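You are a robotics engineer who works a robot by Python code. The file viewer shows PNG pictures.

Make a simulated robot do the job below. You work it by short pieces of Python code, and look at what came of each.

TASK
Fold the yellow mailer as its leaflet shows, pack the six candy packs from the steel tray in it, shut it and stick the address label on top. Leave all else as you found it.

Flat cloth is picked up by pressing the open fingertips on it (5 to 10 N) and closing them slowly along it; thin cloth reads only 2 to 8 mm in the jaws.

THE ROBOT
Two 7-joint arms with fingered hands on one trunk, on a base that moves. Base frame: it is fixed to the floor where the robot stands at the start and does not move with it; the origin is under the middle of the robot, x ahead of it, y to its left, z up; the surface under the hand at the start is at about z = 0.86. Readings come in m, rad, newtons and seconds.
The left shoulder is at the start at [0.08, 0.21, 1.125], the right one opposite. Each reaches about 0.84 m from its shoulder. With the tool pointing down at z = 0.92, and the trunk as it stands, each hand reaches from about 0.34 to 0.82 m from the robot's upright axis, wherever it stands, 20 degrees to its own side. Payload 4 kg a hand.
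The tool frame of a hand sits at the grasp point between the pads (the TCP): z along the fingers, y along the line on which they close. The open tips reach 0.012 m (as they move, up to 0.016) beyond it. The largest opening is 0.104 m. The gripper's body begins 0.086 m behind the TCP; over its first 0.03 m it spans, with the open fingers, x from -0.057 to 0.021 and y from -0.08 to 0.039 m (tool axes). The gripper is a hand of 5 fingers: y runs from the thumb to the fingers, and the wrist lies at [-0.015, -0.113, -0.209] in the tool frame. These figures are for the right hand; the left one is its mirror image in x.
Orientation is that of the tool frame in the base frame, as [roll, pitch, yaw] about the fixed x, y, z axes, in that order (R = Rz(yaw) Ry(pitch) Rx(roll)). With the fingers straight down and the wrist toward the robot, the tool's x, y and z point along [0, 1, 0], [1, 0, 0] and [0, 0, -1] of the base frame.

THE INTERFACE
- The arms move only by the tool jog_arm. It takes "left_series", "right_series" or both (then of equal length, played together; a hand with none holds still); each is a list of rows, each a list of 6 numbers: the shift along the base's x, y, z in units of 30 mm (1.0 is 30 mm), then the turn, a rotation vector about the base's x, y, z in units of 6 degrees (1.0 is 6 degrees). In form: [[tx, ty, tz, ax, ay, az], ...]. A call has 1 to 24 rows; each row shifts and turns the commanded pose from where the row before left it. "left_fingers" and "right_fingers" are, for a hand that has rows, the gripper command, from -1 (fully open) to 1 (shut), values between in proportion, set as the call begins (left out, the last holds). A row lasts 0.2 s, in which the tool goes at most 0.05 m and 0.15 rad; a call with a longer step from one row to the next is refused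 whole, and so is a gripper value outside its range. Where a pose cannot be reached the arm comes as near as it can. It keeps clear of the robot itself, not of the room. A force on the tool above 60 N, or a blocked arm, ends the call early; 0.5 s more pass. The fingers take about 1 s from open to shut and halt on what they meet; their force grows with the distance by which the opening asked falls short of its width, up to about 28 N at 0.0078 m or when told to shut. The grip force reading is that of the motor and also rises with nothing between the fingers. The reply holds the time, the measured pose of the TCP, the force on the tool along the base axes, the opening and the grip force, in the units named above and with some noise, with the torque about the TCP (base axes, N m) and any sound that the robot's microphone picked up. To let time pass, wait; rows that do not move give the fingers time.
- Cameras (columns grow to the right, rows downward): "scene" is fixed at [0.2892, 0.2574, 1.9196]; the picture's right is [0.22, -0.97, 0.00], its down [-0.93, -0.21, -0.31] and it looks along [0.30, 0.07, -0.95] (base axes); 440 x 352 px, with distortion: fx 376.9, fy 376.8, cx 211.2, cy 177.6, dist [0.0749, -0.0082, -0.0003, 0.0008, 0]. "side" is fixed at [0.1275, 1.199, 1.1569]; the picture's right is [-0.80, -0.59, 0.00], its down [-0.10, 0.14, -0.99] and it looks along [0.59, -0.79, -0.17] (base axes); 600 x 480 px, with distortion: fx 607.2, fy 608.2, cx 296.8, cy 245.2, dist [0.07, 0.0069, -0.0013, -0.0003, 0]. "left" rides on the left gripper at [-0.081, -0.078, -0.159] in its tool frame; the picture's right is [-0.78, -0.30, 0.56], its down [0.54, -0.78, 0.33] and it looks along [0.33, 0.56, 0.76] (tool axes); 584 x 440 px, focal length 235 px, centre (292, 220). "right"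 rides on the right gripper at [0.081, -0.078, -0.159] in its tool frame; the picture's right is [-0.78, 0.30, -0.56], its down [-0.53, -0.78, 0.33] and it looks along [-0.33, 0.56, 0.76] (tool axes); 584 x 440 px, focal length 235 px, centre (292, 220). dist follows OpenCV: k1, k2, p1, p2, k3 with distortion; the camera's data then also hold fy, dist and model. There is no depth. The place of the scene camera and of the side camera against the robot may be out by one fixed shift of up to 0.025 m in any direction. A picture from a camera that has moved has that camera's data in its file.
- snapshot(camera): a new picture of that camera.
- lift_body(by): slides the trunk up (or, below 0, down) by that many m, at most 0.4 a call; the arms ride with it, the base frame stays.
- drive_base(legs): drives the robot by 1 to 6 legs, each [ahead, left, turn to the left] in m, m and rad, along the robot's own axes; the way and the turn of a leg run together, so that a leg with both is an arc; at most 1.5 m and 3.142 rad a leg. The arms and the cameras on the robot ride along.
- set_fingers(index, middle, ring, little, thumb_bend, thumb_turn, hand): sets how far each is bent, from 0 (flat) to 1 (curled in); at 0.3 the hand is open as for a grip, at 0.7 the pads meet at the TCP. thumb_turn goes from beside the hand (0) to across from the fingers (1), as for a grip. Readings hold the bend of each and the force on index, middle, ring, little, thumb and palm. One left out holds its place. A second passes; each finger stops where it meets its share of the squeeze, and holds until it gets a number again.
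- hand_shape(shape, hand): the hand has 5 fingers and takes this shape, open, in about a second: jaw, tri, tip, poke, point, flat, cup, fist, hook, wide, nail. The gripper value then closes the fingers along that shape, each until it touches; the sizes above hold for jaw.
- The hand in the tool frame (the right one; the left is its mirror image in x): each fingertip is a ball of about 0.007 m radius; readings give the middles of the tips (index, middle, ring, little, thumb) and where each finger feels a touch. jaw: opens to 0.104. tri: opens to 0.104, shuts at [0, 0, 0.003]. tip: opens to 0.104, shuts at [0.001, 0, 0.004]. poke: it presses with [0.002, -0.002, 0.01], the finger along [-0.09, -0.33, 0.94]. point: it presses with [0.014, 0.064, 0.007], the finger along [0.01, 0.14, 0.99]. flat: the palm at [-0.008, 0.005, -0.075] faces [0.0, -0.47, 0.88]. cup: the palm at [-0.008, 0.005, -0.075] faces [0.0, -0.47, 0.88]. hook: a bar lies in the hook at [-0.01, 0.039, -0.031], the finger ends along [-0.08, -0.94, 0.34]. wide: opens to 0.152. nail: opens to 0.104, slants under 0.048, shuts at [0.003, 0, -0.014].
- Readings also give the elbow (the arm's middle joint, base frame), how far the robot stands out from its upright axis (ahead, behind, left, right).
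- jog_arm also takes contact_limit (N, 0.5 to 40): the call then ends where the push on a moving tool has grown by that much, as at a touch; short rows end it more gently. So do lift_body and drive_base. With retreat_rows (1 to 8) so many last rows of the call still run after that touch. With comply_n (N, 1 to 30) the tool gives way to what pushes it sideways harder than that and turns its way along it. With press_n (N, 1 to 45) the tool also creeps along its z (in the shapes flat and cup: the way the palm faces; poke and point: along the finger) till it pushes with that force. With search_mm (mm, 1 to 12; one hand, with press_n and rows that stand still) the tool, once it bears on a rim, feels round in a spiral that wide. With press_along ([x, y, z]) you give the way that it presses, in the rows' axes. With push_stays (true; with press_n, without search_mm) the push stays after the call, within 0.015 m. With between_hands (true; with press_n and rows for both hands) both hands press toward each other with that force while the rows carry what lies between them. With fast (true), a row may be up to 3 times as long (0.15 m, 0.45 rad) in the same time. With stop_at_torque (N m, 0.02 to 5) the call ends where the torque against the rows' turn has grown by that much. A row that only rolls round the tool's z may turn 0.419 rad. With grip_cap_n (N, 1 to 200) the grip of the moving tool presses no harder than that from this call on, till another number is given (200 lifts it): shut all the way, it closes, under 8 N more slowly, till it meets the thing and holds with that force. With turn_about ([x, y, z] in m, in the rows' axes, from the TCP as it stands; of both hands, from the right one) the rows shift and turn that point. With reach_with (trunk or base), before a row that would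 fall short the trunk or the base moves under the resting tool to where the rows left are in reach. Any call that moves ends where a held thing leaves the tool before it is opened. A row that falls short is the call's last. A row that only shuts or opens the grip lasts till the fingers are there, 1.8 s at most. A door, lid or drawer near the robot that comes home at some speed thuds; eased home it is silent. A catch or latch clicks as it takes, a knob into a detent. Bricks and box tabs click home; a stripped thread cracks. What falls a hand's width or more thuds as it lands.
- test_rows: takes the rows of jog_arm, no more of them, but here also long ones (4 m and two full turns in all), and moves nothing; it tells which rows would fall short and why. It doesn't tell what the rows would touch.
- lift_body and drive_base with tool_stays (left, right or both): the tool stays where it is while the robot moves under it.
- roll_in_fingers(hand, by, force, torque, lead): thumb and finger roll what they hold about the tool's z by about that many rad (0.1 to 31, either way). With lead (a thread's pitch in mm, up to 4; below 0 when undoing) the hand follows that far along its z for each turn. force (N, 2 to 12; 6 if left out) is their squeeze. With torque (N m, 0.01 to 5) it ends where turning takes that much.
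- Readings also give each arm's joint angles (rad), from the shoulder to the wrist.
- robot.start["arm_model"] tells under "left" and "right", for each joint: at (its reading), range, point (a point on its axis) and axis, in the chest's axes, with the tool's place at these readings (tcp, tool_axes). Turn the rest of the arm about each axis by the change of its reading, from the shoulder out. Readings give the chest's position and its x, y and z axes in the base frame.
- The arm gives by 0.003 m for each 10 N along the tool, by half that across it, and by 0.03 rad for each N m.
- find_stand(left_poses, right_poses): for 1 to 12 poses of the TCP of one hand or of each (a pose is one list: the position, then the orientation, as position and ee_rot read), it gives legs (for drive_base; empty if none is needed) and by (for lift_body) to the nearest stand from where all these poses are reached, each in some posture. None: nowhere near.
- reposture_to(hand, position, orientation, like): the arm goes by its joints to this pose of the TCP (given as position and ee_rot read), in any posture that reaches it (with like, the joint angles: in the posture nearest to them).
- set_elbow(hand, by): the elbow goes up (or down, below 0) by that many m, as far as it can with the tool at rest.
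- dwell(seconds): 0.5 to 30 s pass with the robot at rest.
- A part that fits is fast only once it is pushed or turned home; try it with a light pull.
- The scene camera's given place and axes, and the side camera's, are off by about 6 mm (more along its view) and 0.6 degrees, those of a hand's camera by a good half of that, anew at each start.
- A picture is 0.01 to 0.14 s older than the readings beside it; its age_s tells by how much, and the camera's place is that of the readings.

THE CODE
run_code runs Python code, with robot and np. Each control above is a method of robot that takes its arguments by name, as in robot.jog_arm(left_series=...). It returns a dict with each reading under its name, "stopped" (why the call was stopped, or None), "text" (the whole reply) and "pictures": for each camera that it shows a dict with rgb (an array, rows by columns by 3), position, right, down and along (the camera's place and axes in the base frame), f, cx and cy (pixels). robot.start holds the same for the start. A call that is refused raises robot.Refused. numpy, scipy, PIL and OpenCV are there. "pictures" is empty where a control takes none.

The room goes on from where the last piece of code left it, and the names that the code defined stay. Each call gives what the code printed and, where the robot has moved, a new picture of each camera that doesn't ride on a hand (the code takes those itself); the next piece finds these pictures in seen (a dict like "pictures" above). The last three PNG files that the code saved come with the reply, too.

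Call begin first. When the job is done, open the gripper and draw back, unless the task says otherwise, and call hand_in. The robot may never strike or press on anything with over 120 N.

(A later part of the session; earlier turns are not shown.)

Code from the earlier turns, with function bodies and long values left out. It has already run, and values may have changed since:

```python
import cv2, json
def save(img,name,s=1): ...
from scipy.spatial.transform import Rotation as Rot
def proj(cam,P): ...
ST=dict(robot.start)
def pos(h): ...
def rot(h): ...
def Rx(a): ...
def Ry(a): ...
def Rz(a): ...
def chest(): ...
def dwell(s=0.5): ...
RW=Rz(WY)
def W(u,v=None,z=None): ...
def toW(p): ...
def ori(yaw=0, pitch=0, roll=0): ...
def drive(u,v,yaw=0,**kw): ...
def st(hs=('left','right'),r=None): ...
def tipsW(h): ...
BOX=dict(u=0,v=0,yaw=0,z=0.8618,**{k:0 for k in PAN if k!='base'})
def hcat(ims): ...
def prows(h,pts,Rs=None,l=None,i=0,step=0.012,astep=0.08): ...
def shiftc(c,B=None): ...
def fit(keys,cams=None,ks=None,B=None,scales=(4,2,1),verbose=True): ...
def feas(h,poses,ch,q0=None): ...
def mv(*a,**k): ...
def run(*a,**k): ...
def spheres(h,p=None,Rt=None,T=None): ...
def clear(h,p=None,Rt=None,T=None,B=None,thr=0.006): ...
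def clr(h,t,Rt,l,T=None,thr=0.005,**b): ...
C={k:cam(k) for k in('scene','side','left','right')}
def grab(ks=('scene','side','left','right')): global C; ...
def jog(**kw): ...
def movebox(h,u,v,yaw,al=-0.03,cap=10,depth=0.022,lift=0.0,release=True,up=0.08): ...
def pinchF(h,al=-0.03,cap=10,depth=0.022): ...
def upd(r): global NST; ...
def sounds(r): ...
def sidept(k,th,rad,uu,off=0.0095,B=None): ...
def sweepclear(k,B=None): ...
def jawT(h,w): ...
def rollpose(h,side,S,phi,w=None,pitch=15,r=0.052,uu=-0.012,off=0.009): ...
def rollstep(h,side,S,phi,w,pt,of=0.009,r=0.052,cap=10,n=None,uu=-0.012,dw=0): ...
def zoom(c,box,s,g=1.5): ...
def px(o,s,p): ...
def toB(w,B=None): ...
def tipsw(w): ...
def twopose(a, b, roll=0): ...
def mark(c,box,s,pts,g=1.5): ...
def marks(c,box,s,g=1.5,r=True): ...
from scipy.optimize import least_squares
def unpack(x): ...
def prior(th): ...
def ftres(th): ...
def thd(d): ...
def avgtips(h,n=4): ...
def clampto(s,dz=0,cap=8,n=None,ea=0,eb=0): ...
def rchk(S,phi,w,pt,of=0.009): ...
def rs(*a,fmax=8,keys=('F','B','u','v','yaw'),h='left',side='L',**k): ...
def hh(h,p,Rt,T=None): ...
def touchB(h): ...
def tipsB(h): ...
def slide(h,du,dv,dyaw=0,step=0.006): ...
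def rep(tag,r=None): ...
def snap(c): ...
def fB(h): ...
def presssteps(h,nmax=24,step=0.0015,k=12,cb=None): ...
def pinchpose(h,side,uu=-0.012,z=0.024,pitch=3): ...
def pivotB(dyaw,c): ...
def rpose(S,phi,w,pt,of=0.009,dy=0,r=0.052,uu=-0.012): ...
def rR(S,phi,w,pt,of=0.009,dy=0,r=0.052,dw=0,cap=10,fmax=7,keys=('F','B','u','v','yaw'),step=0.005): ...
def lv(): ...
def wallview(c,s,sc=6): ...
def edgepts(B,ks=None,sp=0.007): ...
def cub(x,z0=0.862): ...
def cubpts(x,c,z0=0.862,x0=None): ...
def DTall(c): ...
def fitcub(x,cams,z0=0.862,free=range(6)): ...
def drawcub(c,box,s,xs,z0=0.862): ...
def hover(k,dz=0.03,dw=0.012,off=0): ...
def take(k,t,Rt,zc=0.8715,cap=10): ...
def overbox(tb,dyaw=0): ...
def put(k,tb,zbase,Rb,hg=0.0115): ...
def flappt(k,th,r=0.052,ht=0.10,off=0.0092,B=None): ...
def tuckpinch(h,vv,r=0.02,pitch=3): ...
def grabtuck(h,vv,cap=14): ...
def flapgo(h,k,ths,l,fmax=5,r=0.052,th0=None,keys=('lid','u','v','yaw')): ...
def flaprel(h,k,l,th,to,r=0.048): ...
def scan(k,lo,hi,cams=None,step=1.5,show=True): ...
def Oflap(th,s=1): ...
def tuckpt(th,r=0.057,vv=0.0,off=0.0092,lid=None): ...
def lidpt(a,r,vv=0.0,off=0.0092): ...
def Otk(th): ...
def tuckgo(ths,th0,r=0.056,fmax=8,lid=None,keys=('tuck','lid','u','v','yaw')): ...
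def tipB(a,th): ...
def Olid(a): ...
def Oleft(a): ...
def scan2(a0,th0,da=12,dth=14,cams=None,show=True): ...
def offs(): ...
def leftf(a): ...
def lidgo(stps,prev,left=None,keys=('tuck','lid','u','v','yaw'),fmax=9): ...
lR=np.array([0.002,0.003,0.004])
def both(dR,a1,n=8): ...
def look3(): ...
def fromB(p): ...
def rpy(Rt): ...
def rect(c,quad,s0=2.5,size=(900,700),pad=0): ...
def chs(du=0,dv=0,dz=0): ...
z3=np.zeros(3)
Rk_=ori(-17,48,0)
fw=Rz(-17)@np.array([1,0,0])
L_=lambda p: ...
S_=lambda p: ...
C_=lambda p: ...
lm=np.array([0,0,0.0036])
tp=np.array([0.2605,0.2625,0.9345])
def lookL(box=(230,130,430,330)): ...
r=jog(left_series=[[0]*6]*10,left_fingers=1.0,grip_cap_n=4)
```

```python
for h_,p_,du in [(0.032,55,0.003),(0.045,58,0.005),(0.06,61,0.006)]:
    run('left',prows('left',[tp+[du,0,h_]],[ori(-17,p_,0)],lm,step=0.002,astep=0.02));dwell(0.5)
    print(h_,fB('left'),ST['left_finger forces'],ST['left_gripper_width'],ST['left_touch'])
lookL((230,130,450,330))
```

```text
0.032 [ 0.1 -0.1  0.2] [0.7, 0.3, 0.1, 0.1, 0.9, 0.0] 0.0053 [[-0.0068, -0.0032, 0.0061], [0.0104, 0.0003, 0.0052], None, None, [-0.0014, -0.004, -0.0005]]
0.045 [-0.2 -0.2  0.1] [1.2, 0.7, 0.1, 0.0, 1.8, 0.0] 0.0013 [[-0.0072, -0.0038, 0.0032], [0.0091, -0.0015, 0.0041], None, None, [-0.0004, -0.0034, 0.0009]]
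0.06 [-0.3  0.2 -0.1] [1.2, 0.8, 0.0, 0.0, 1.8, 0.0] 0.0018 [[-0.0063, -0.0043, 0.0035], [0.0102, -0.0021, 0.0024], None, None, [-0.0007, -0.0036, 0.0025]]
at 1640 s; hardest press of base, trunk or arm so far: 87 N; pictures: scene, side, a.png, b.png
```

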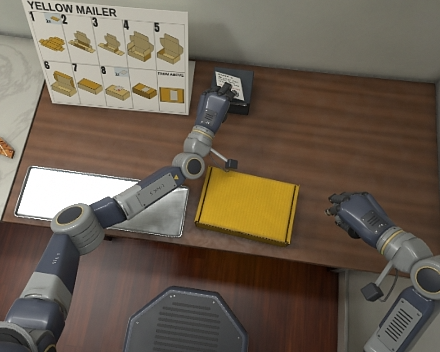

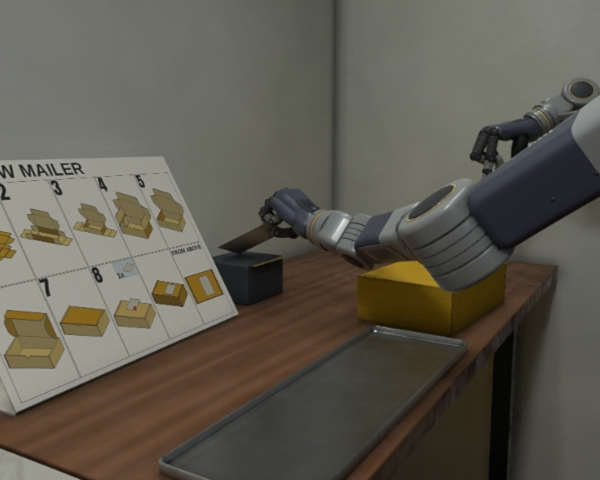

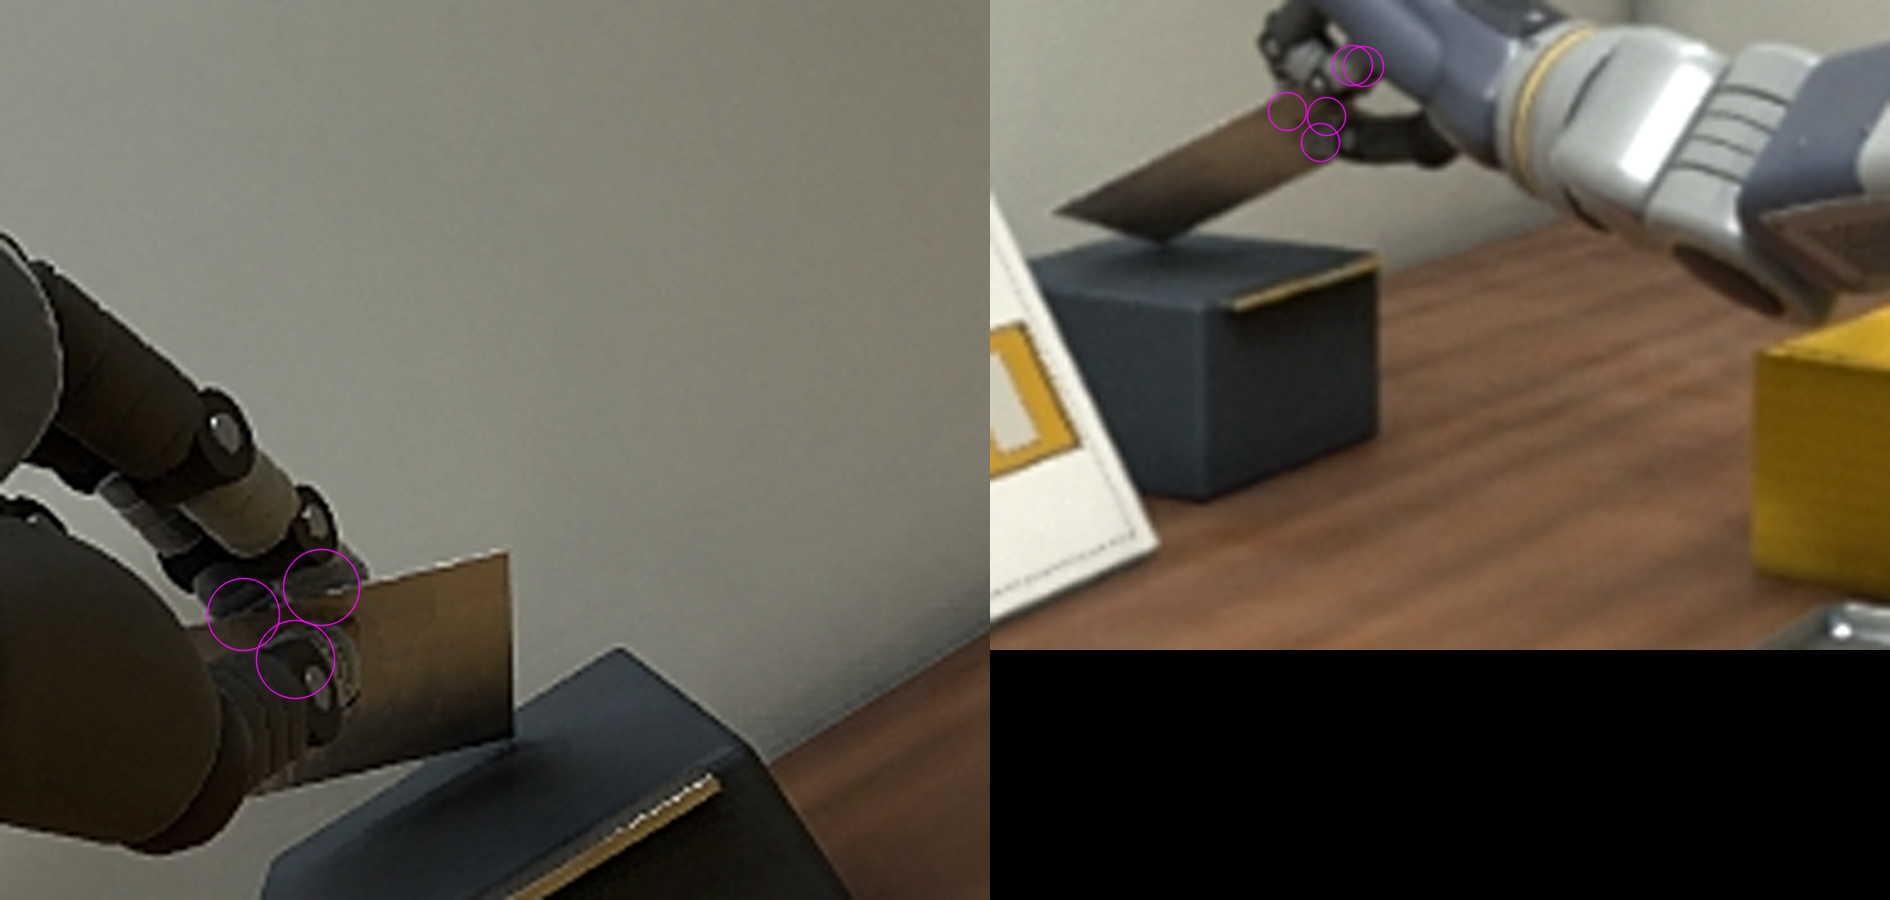

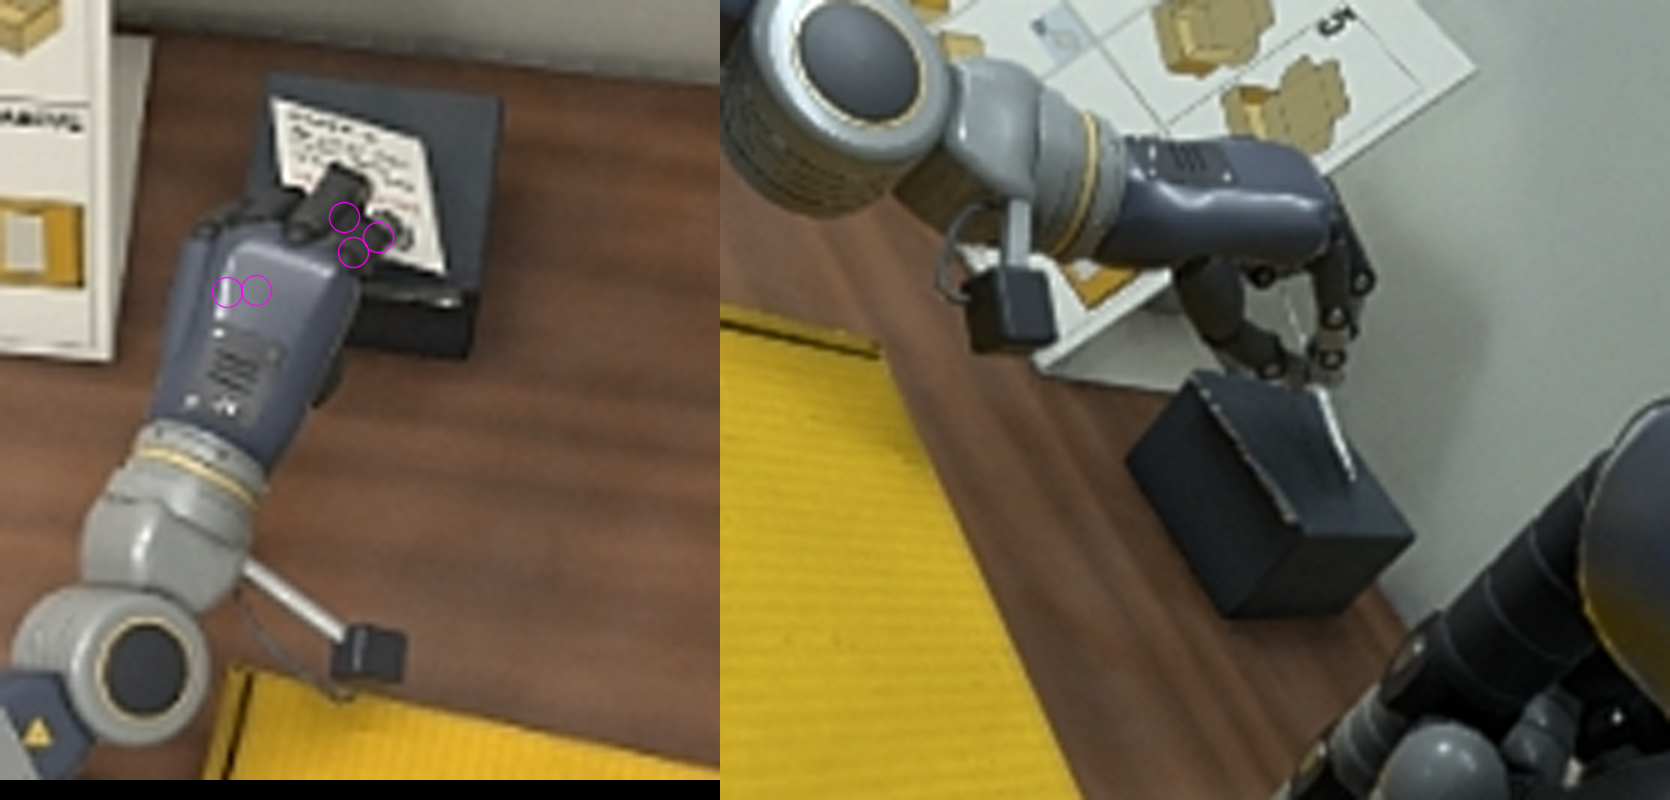

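```python
r=jog(left_series=[[0]*6]*5,left_fingers=1.0,grip_cap_n=7);print(ST['left_finger forces'],ST['left_gripper_width'],ST['left_touch'])
for h_,p_,du in [(0.075,62,0.004),(0.10,64,-0.005)]:
    run('left',prows('left',[tp+[du,0,h_]],[ori(-17,p_,0)],lm,step=0.003,astep=0.02));dwell(0.5)
    print(h_,fB('left'),ST['left_finger forces'],ST['left_gripper_width'],ST['left_touch'])
grab();V5=dict(C);P5=(pos('left').copy(),rot('left').copy())
save(hcat([marks(C['left'],(230,170,430,370),4.5,1.5),marks(C['side'],(195,165,345,295),6,1.6)]),'a.png')
save(hcat([marks(C['scene'],(185,45,275,135),9,1.1),zoom(C['right'],(230,100,360,230),6,1.3)]),'b.png')
```

```text
[2.5, 1.9, 0.1, 0.1, 4.4, 0.1] 0.0017 [[-0.0069, -0.0044, 0.0029], [0.0088, -0.002, 0.0025], None, None, [0.0004, -0.0038, 0.0022]]
0.075 [ 0.1 -0.5  0.1] [2.5, 1.9, 0.0, 0.0, 4.3, 0.0] 0.0017 [[-0.0072, -0.0041, 0.0032], [0.0099, -0.002, 0.0022], None, None, [-0.0007, -0.0044, 0.0021]]
0.1 [ 0.1 -0.2  0. ] [2.5, 1.8, 0.0, 0.0, 4.4, 0.1] 0.0014 [[-0.0078, -0.0044, 0.0037], [0.0101, -0.0018, 0.0013], None, None, [0.0004, -0.0039, 0.0025]]
at 1646 s; hardest press of base, trunk or arm so far: 87 N; pictures: scene, side, a.png, b.png
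```

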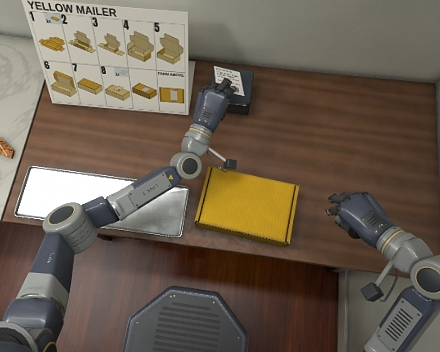

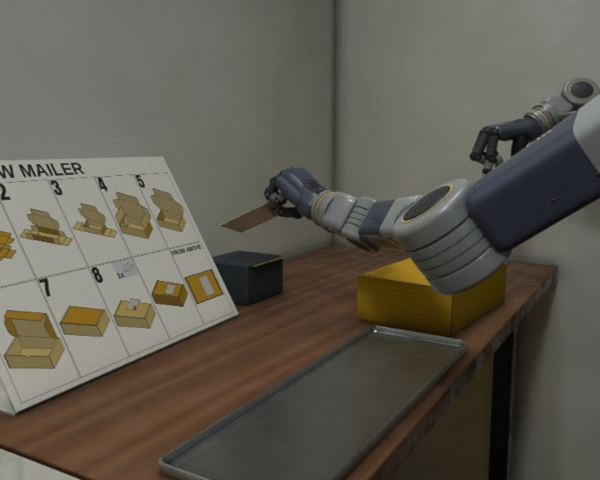

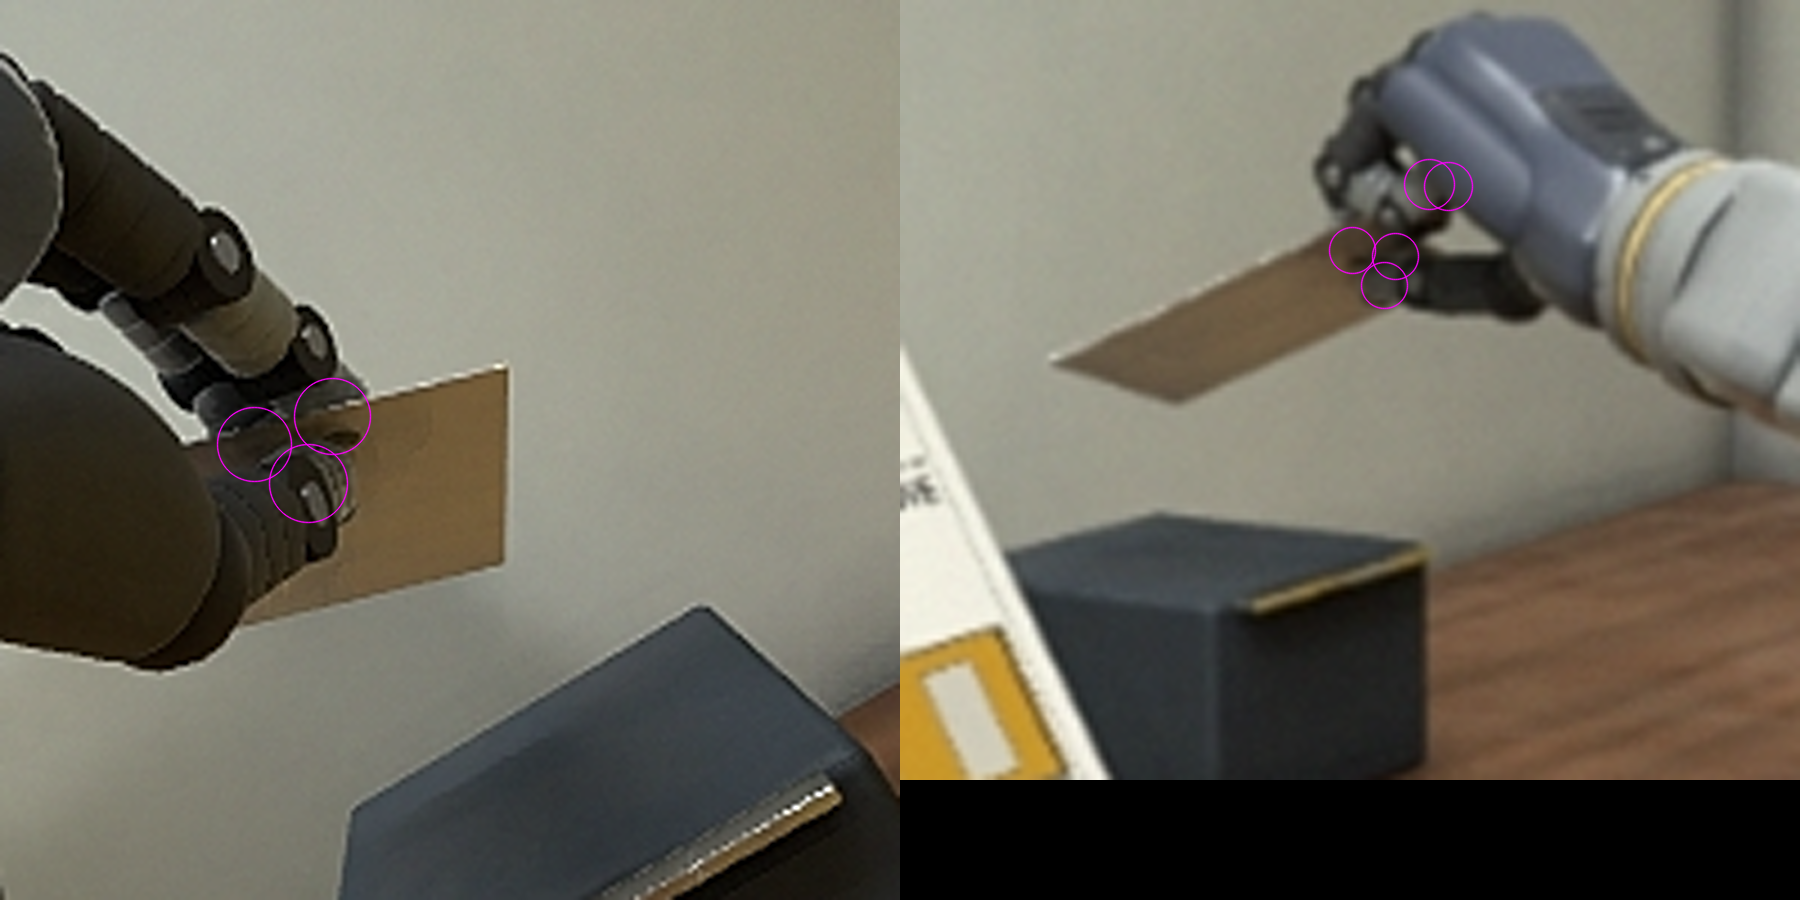

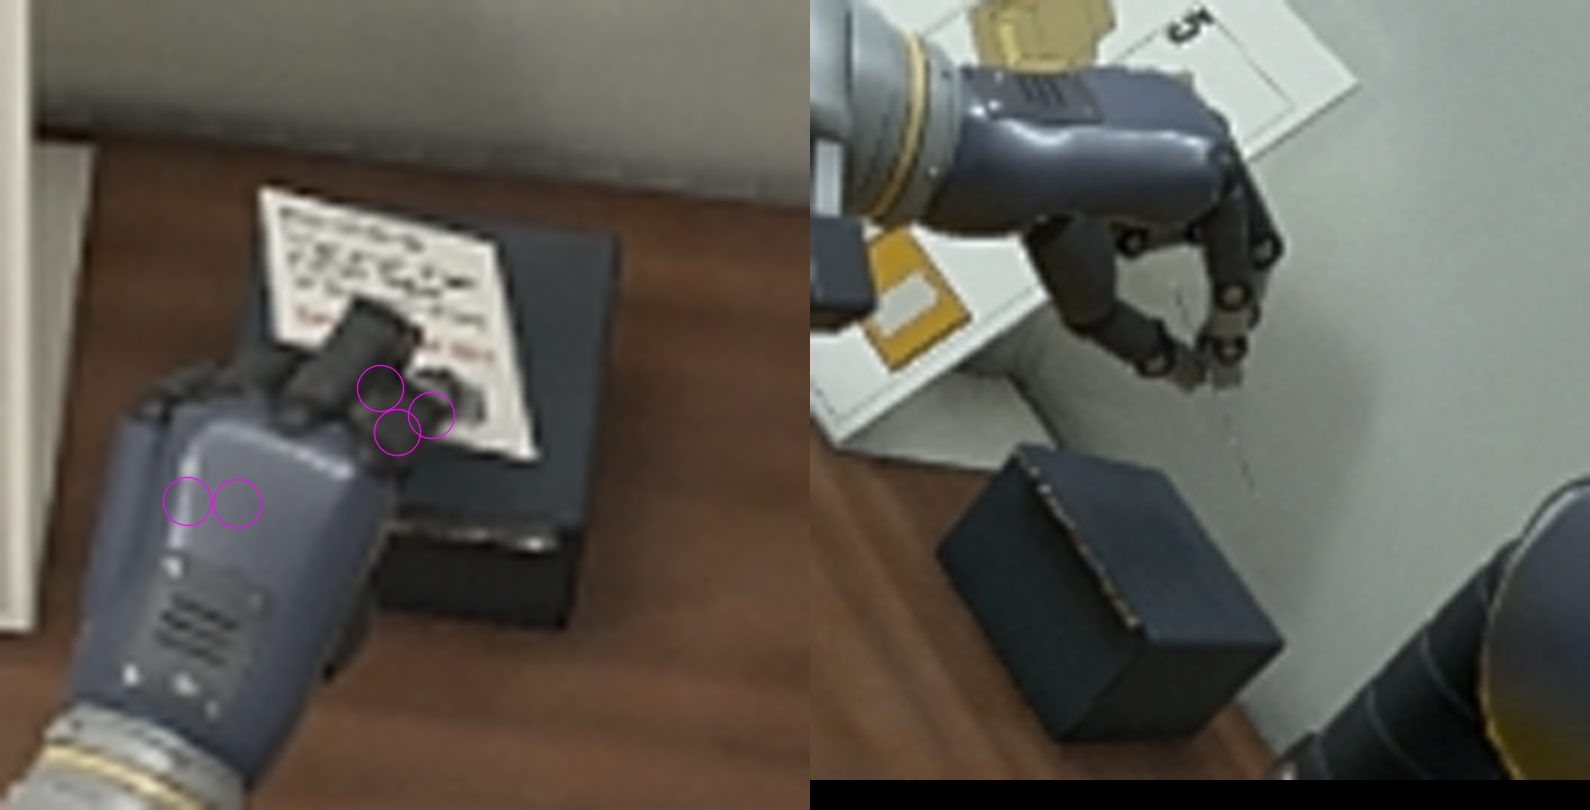

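```python
LC={'FL':[0.0575,0.0382,0],'FR':[0.0575,-0.0382,0],'NR':[-0.0575,-0.0382,0],'NL':[-0.0575,0.0382,0]}
def fitlabel(obs,R0,t0,planepts=(),w=1.0):
    def f(x):
        Rl_=Rot.from_rotvec(x[:3]).as_matrix()@R0;t=t0+x[3:];o=[]
        for k,c,u,v in obs: o+=list(proj(c,W(Rl_@np.array(LC[k])+t))[0]-[u,v])
        for p in planepts: o.append(w*1000*((p-t)@Rl_[:,2]))
        return np.array(o)
    o=least_squares(f,np.zeros(6),loss='soft_l1');print('res',np.round(o.fun,1))
    return Rot.from_rotvec(o.x[:3]).as_matrix()@R0,t0+o.x[3:]
cL,cS,cC=[shiftc(V5[k]) for k in('left','side','scene')]
L_=lambda p:(cL,*px((230,170),4.5,p));S_=lambda p:(cS,*px((195,165),6,(p[0]-900,p[1])));C_=lambda p:(cC,*px((185,45),9,p))
obs=[('NR',*L_((508,365))),('FR',*L_((503,563))),('FL',*S_((1050,362))),('FR',*S_((1178,403))),('FL',*C_((260,186))),('FR',*C_((494,245))),('NR',*C_((538,460)))]
mid=toW(P5[0]+P5[1]@np.array([0.0005,-0.0035,0.0025]))
Rlab,tlab=fitlabel(obs,Ry(25),np.array([0.29,0.27,1.01]),[mid])
print(np.round(tlab,4),np.round(Rot.from_matrix(Rlab).as_euler('ZYX',degrees=True),1),'pinch in label',np.round((mid-tlab)@Rlab,4))
for k in LC: print(k,np.round(Rlab@LC[k]+tlab,4))
RtW=RW.T@P5[1]  # tool axes in W
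Rlt=RtW.T@Rlab;tlt=RtW.T@(tlab-toW(P5[0]));print(np.round(Rlt,3),np.round(tlt,4))
```

```text
res [ 0.2  0.  -0.2 -1.4 -1.1  0.2 -0.4  1.   0.1  1.4 -0.3  1.1 -0.7  2.
 -0.6]
[0.2899 0.2702 1.0148] [11.6 24.  19.5] pinch in label [-0.0402  0.0007 -0.0006]
FL [0.3392 0.3172 1.003 ]
FR [0.3436 0.2445 0.9798]
NR [0.2407 0.2233 1.0266]
NL [0.2363 0.296  1.0499]
[[ 0.439  0.892 -0.107]
 [-0.009  0.123  0.992]
 [ 0.899 -0.434  0.063]] [ 0.0174 -0.0033  0.039 ]
at 1646 s; hardest press of base, trunk or arm so far: 87 N; pictures: none, as the robot has not moved
```

```python
def lidz(x): return np.interp(x,[-0.075,0.079],[0.0735,0.0765])   # lid top in box frame
def labpose(tau,gap=0.0,dx=0,dy=0,dyaw=0):
    Rl_=Rz(BOX['yaw']+dyaw)@Ry(tau);fe=fromB([0.0565+dx,-0.0205+dy,lidz(0.0565)+gap]);t=fe-Rl_@np.array([0.0575,0,0])
    RtW=Rl_@Rlt.T;return t-RtW@tlt,RW@RtW,Rl_,t
for tau in (14,16,18,20,22):
    p,Rt,Rl_,t=labpose(tau);wr=toW(W(p)+Rt@np.array([0.015,-0.113,-0.209]))
    print(tau,np.round(p,3),np.round(wr,3),clr('left',p,Rt,z3,thr=0.02)[:5],feas('left',[(p+[0.15,0.05,0.1],Rt,z3),(p+[0,0,0.05],Rt,z3),(p,Rt,z3),(p+[-0.05,0.01,0],Rt,z3)],chest())[2:])
p,Rt,Rl_,t=labpose(19);fp=Rl_@np.array([0.044,0,0.008])+t
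_,Po,Ro=spheres('left',W(p),Rt)
for o in [(55,22,-12),(70,22,0),(70,25,10),(85,25,5)]:
    Rr=ori(*o);_,Pm,Rm=spheres('right',W(fp)-Rr@lR,Rr);print(o,round(float((np.linalg.norm(Pm[:,None]-Po[None],axis=-1)-Rm[:,None]-Ro[None]).min()),3),feas('right',[(fp,Rr,lR)],chest()))
```

```text
14 [-0.061  0.164  0.965] [-0.257  0.273  0.885] [(2, 'F', 'thumbP'), (6, 'F', 'thumbM'), (6, 'lid', 'thumbP'), (7, 'tuck', 'thumbP'), (8, 'lid', 'thumbM')] [(np.float64(0.0), [0.1, 0.4, -1.6, 1.3, -1.8, -1.2, 2.3], [-0.29, 0.56, 0.95]), (np.float64(0.0), [0.2, 0.3, -1.8, 1.4, -1.9, -1.3, 2.3], [-0.33, 0.58, 0.94])]
16 [-0.06   0.164  0.968] [-0.259  0.274  0.896] [(7, 'F', 'thumbP'), (10, 'lid', 'thumbP'), (11, 'F', 'thumbM'), (11, 'tuck', 'thumbP'), (12, 'lid', 'thumbM')] [(np.float64(0.0), [0.1, 0.4, -1.6, 1.3, -1.8, -1.2, 2.3], [-0.29, 0.57, 0.95]), (np.float64(0.0), [0.3, 0.3, -1.8, 1.4, -1.9, -1.2, 2.2], [-0.33, 0.58, 0.94])]
18 [-0.059  0.164  0.971] [-0.26   0.274  0.906] [(12, 'F', 'thumbP'), (15, 'lid', 'thumbP'), (16, 'F', 'thumbM'), (16, 'lid', 'thumbM'), (16, 'tuck', 'thumbP')] [(np.float64(0.0), [0.1, 0.4, -1.6, 1.4, -1.7, -1.2, 2.3], [-0.3, 0.57, 0.95]), (np.float64(0.0), [0.3, 0.3, -1.8, 1.5, -1.8, -1.2, 2.2], [-0.33, 0.58, 0.94])]
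20 [-0.058  0.164  0.975] [-0.261  0.274  0.917] [(17, 'F', 'thumbP'), (19, 'lid', 'thumbP')] [(np.float64(0.0), [0.1, 0.4, -1.6, 1.4, -1.7, -1.2, 2.2], [-0.3, 0.57, 0.95]), (np.float64(0.0), [0.3, 0.3, -1.8, 1.5, -1.8, -1.2, 2.2], [-0.33, 0.58, 0.94])]
22 [-0.056  0.164  0.978] [-0.261  0.274  0.928] [] [(np.float64(0.1), [0.1, 0.4, -1.6, 1.4, -1.6, -1.1, 2.2], [-0.3, 0.57, 0.95]), (np.float64(0.0), [0.3, 0.3, -1.8, 1.5, -1.7, -1.2, 2.1], [-0.33, 0.58, 0.94])]
(55, 22, -12) 0.025 [(np.float64(0.0), [1.1, 0.6, -1.1, 1.8, 1.2, -1.2, -1.0], [-0.36, -0.03, 0.97])]
(70, 22, 0) 0.049 [(np.float64(0.0), [1.0, 0.8, -1.0, 1.4, 1.6, -1.4, -1.1], [-0.31, -0.06, 1.01])]
(70, 25, 10) 0.055 [(np.float64(0.0), [0.9, 0.8, -1.0, 1.3, 1.7, -1.4, -1.1], [-0.29, -0.06, 1.01])]
(85, 25, 5) 0.061 [(np.float64(0.0), [0.8, 0.9, -1.0, 1.1, 1.8, -1.6, -1.3], [-0.26, -0.06, 1.04])]
at 1646 s; hardest press of base, trunk or arm so far: 87 N; pictures: none, as the robot has not moved
```

```python
mv('left',W(0.22,0.26,1.10),quiet=True,step=0.012)
drive(-0.535,0.32,0);grab();fit(['ou','ov'],cams=[C['scene'],C['side'],C['right']]);fit(['u','v','yaw','ou','ov'])
p,Rt,Rl_,t=labpose(16,0.04)
mv('left',W(p+[0.06,0.03,0.08]),Rt,quiet=True,step=0.015,astep=0.05);mv('left',W(p),Rt,quiet=True,step=0.01);dwell(0.5)
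print(ST['left_finger forces'],ST['left_gripper_width'],ST['left_touch']);st()
def drawlab(im,c,box,s,Rl_,t,col=(0,0,255)):
    uv=proj(shiftc(c),W(np.array([Rl_@np.array(LC[k])+t for k in('FL','FR','NR','NL')])));q=((uv-box[:2]+0.5)*s-0.5)
    cv2.polylines(im,[np.int32(np.round(q*4))],True,col,1,cv2.LINE_AA,2);return im
def labnow():
    RtW=RW.T@rot('left');return RtW@Rlt,toW(pos('left'))+RtW@tlt
BX={'scene':((185,150,315,260),7,1.1),'side':((345,195,525,345),5,1.5),'left':((200,130,500,380),3,1.4),'right':((130,80,430,330),3,1.4)}
def look4(lab=None,tgt=True):
    grab();ims={}
    for k,(b,s,g) in BX.items():
        im=zoom(C[k],b,s,float(g))
        if lab is not None: drawlab(im,C[k],b,s,*lab)
        if tgt: drawlab(im,C[k],b,s,*labpose(0)[2:],col=(255,0,0))
        ims[k]=im
    save(hcat([ims['scene'],ims['side']]),'a.png');save(hcat([ims['left'],ims['right']]),'b.png')
look4(labnow())
```

```text
base [-0.54   0.319 -0.1  ] None
{'ou': 0.0058, 'ov': -0.0073} med px 0.56
{'u': -0.0197, 'v': 0.1815, 'yaw': -4.9, 'ou': 0.0048, 'ov': -0.0049} med px 0.43
[2.8, 1.9, 0.1, 0.0, 4.7, 0.1] 0.0001 [[-0.0084, -0.0048, 0.0034], [0.0099, -0.0015, 0.003], None, None, [0.0001, -0.0044, 0.0032]]
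  left tcpW [-0.0593  0.1667  1.007 ] F [ 0.  -0.6 -0.5] ff [2.8, 1.9, 0.1, 0.0, 4.7, 0.1] w 0.0001 elbW [-0.33  0.57  0.96] q [ 0.16  0.47 -1.56  1.4  -1.7  -1.08  2.27]
  right tcpW [-0.102  -0.0065  1.0791] F [0.7 0.5 0.6] ff [0.1, 0.0, 0.0, 0.0, 0.0, 0.0] w 0.0001 elbW [-0.44 -0.11  1.01] q [ 1.42  0.83 -0.78  1.79  1.63 -1.55 -0.72]
at 1656 s; hardest press of base, trunk or arm so far: 87 N; pictures: scene, side, a.png, b.png
```

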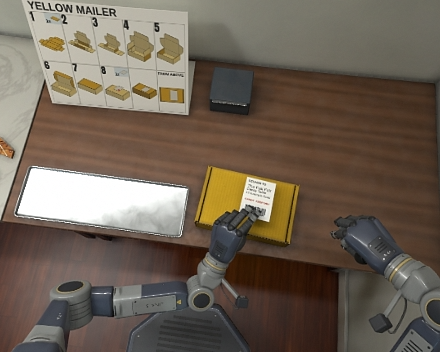

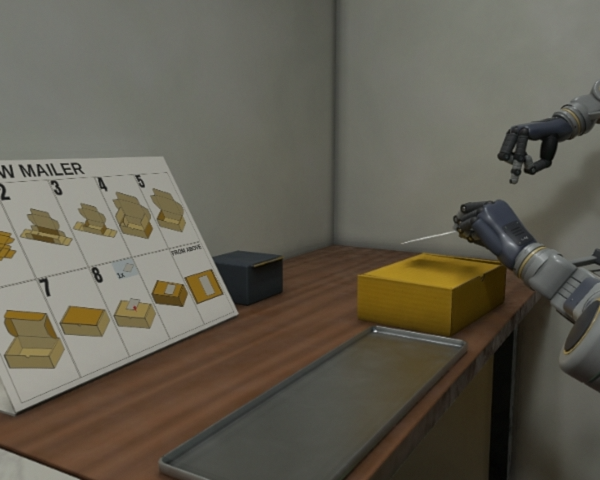

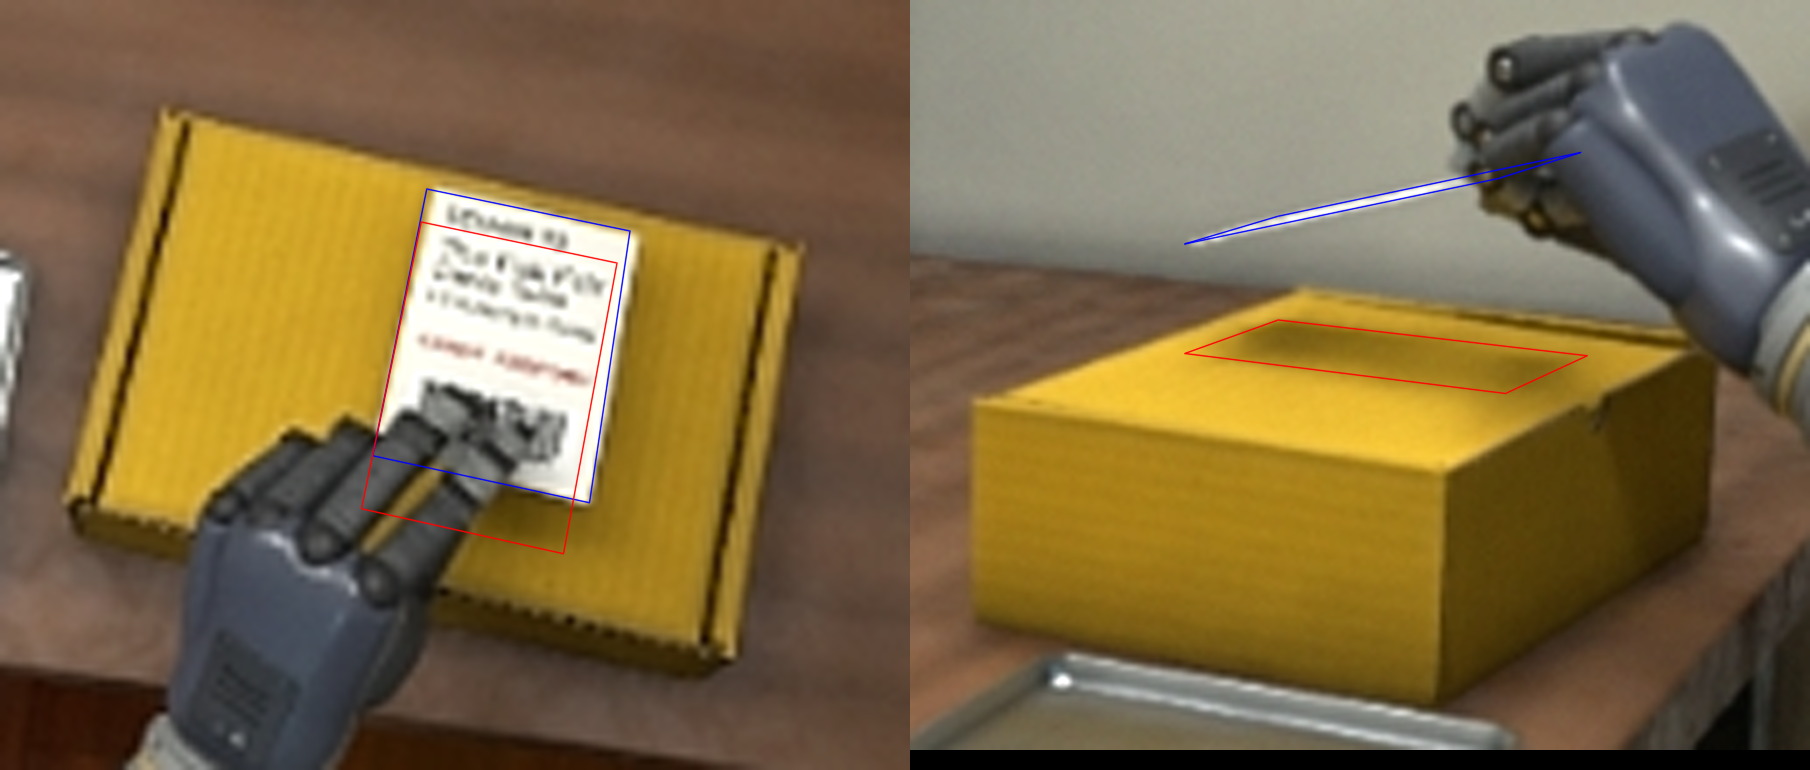

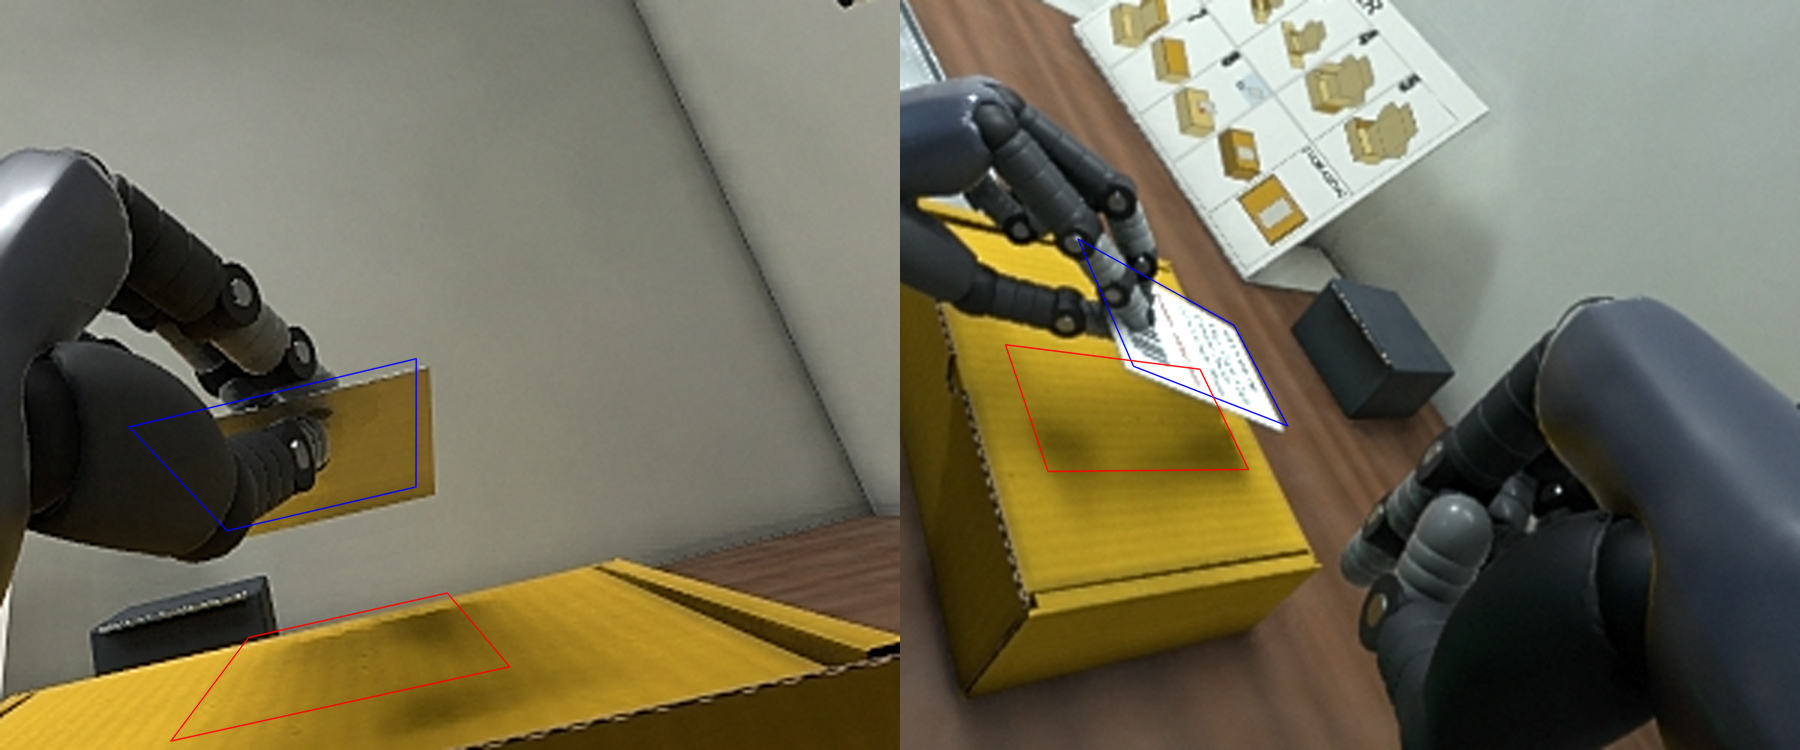

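```python
def O_(k,p):
    b,s,g=BX[k];ox={'scene':0,'side':910,'left':0,'right':900}[k];return (shiftc(C[k]),*px(b[:2],s,(p[0]-ox,p[1])))
obs=[('FL',*O_('scene',(429,188))),('FR',*O_('scene',(637,233))),('NR',*O_('scene',(590,503))),('FL',*O_('side',(1186,245))),('NR',*O_('left',(430,366))),('FR',*O_('left',(434,494))),('NR',*O_('right',(1126,371))),('FR',*O_('right',(1283,431))),('FL',*O_('right',(1232,326)))]
Rlab,tlab=fitlabel(obs,*labnow());print(np.round(tlab-labnow()[1],4),np.round(Rot.from_matrix(Rlab).as_euler('ZYX',degrees=True),1))
RtW=RW.T@rot('left');Rlt=RtW.T@Rlab;tlt=RtW.T@(tlab-toW(pos('left')))
p,Rt,Rl_,t=labpose(16,0.006);mv('left',W(p),Rt,quiet=True,step=0.004,astep=0.02);dwell(0.5)
print(fB('left'),ST['left_finger forces'],ST['left_touch'],clear('left',thr=0.02))
look4(labnow())
```

```text
res [ 0.5  0.6 -0.4  0.8  0.5  0.9  0.6 -0.2 -0.9  0.1 -3.2 -0.1  0.5  1.
  0.1  0.6  0.6  0.7]
[-0.0014 -0.0022 -0.0017] [-5.  16.3  2.2]
[-0.1 -0.1  0.1] [2.7, 2.0, 0.1, 0.1, 4.7, 0.0] [[-0.0076, -0.0055, 0.0031], [0.0101, -0.0021, 0.003], None, None, [0.0008, -0.0036, 0.0036]] [(12, 'F', 'thumbP'), (15, 'lid', 'thumbP'), (16, 'F', 'thumbM'), (16, 'tuck', 'thumbP'), (18, 'lid', 'thumbM'), (19, 'tuck', 'thumbM')]
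at 1658 s; hardest press of base, trunk or arm so far: 87 N; pictures: scene, side, a.png, b.png
```

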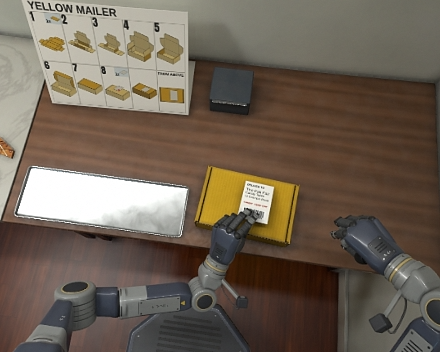

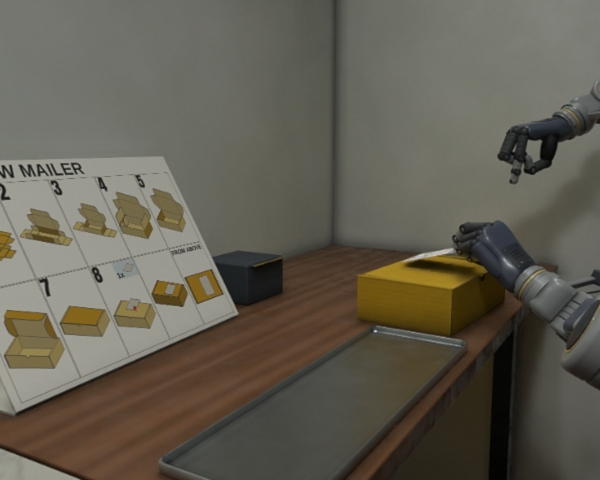

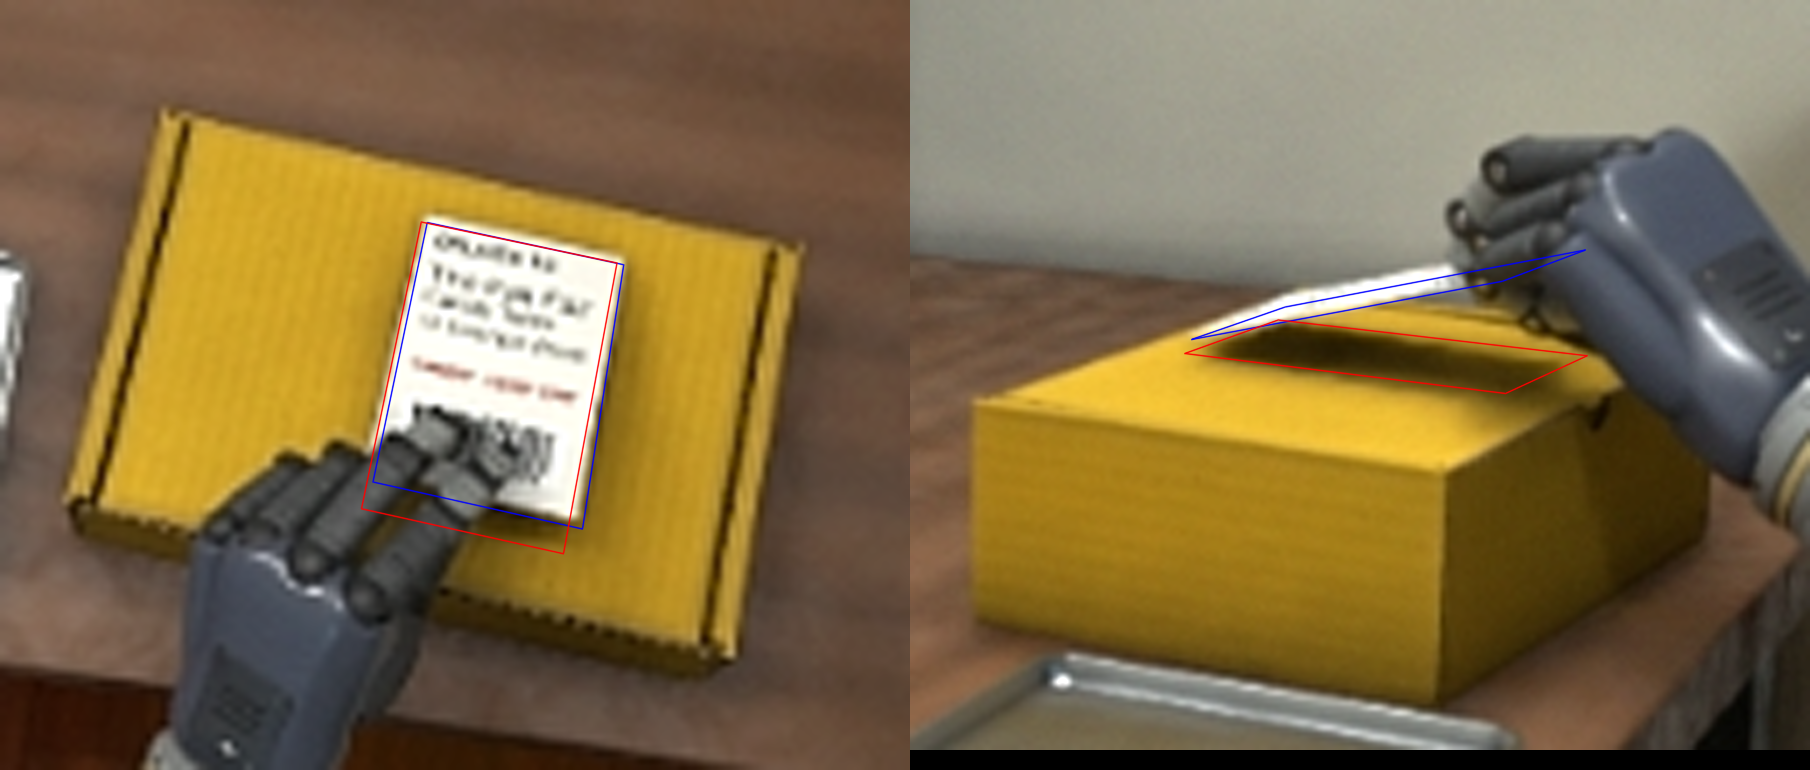

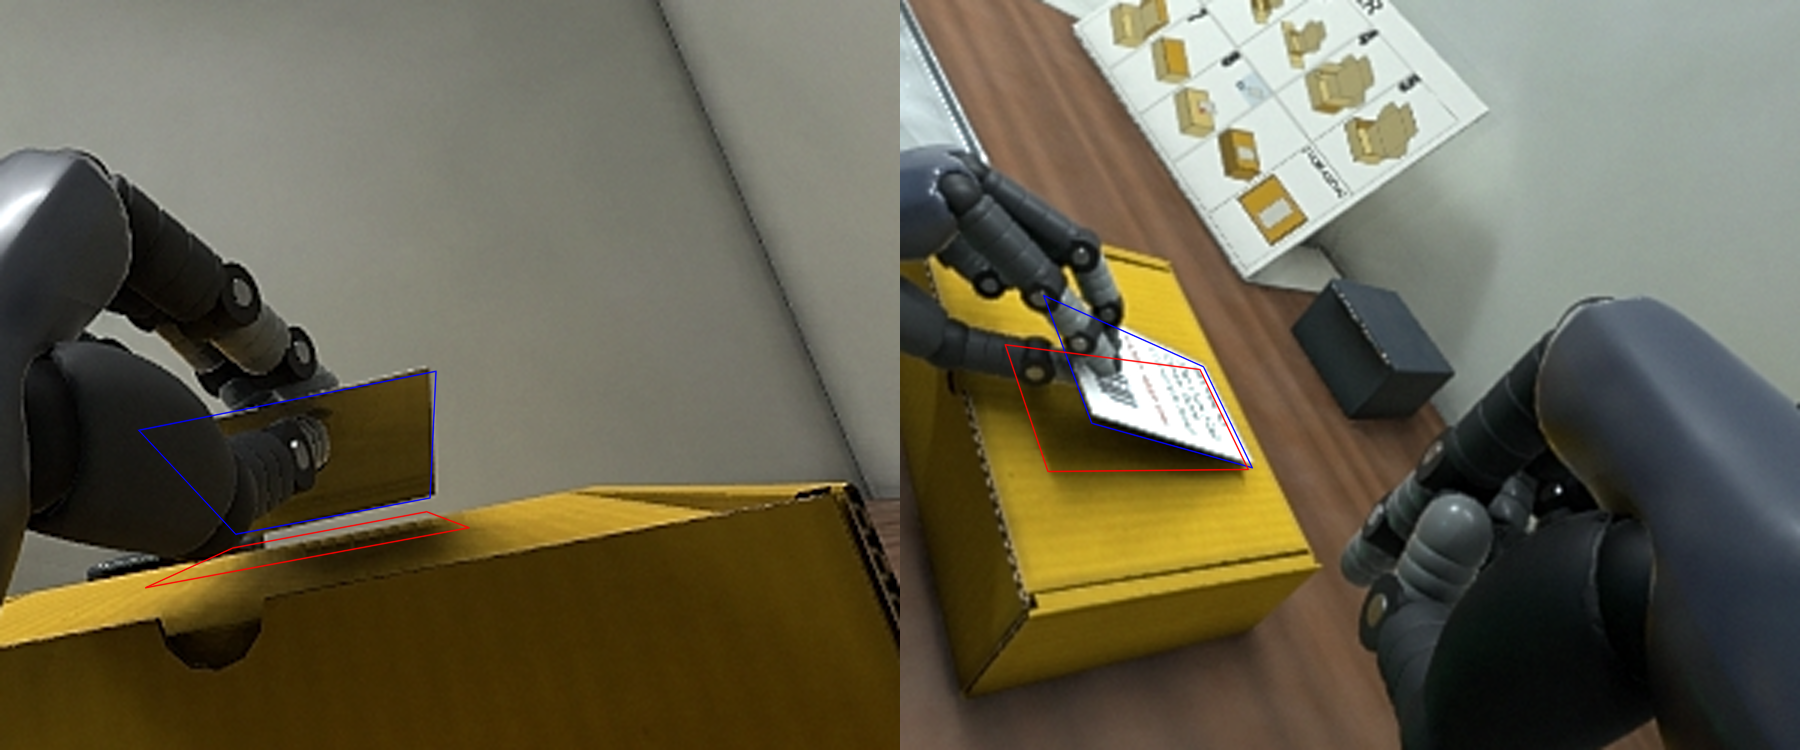

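```python
Rr=ori(72,23,5)
Rl_,t=labpose(16,0)[2:];fp=Rl_@np.array([0.045,0,0])+t
way=[np.array([0.0,0.05,1.07]),fp+[0,0,0.05]];Rs=[ori(60,24,3),Rr]
print([hh('right',W(a)-b@lR,b) for a,b in zip(way,Rs)])
run('right',prows('right',way,Rs,lR,step=0.02))
p=toW(pos('left'));Rt=RW@Rz(BOX['yaw'])@Rx(1.0)@Rz(-BOX['yaw'])@RW.T@rot('left')
mv('left',W(p+[0,0.001,-0.007]),Rt,quiet=True,step=0.002);dwell(0.5)
print(fB('left'),ST['left_finger forces'],ST['left_touch'],clear('left',thr=0.02),hh('right',pos('right'),rot('right')))
BX['left']=((230,220,410,350),5,1.6);BX['right']=((130,130,430,380),3,1.3)
look4()
```

```text
[0.142, 0.064]
[ 0.1 -0.   0.2] [2.8, 1.9, 0.0, 0.1, 4.6, 0.1] [[-0.0086, -0.0036, 0.0036], [0.0108, -0.0021, 0.0032], None, None, [-0.0004, -0.0043, 0.0029]] [(7, 'F', 'thumbP'), (10, 'lid', 'thumbP'), (11, 'F', 'thumbM'), (11, 'tuck', 'thumbP'), (12, 'lid', 'thumbM'), (14, 'tuck', 'thumbM'), (15, 'lid', 'thumbD')] 0.065
at 1663 s; hardest press of base, trunk or arm so far: 87 N; pictures: scene, side, a.png, b.png
```

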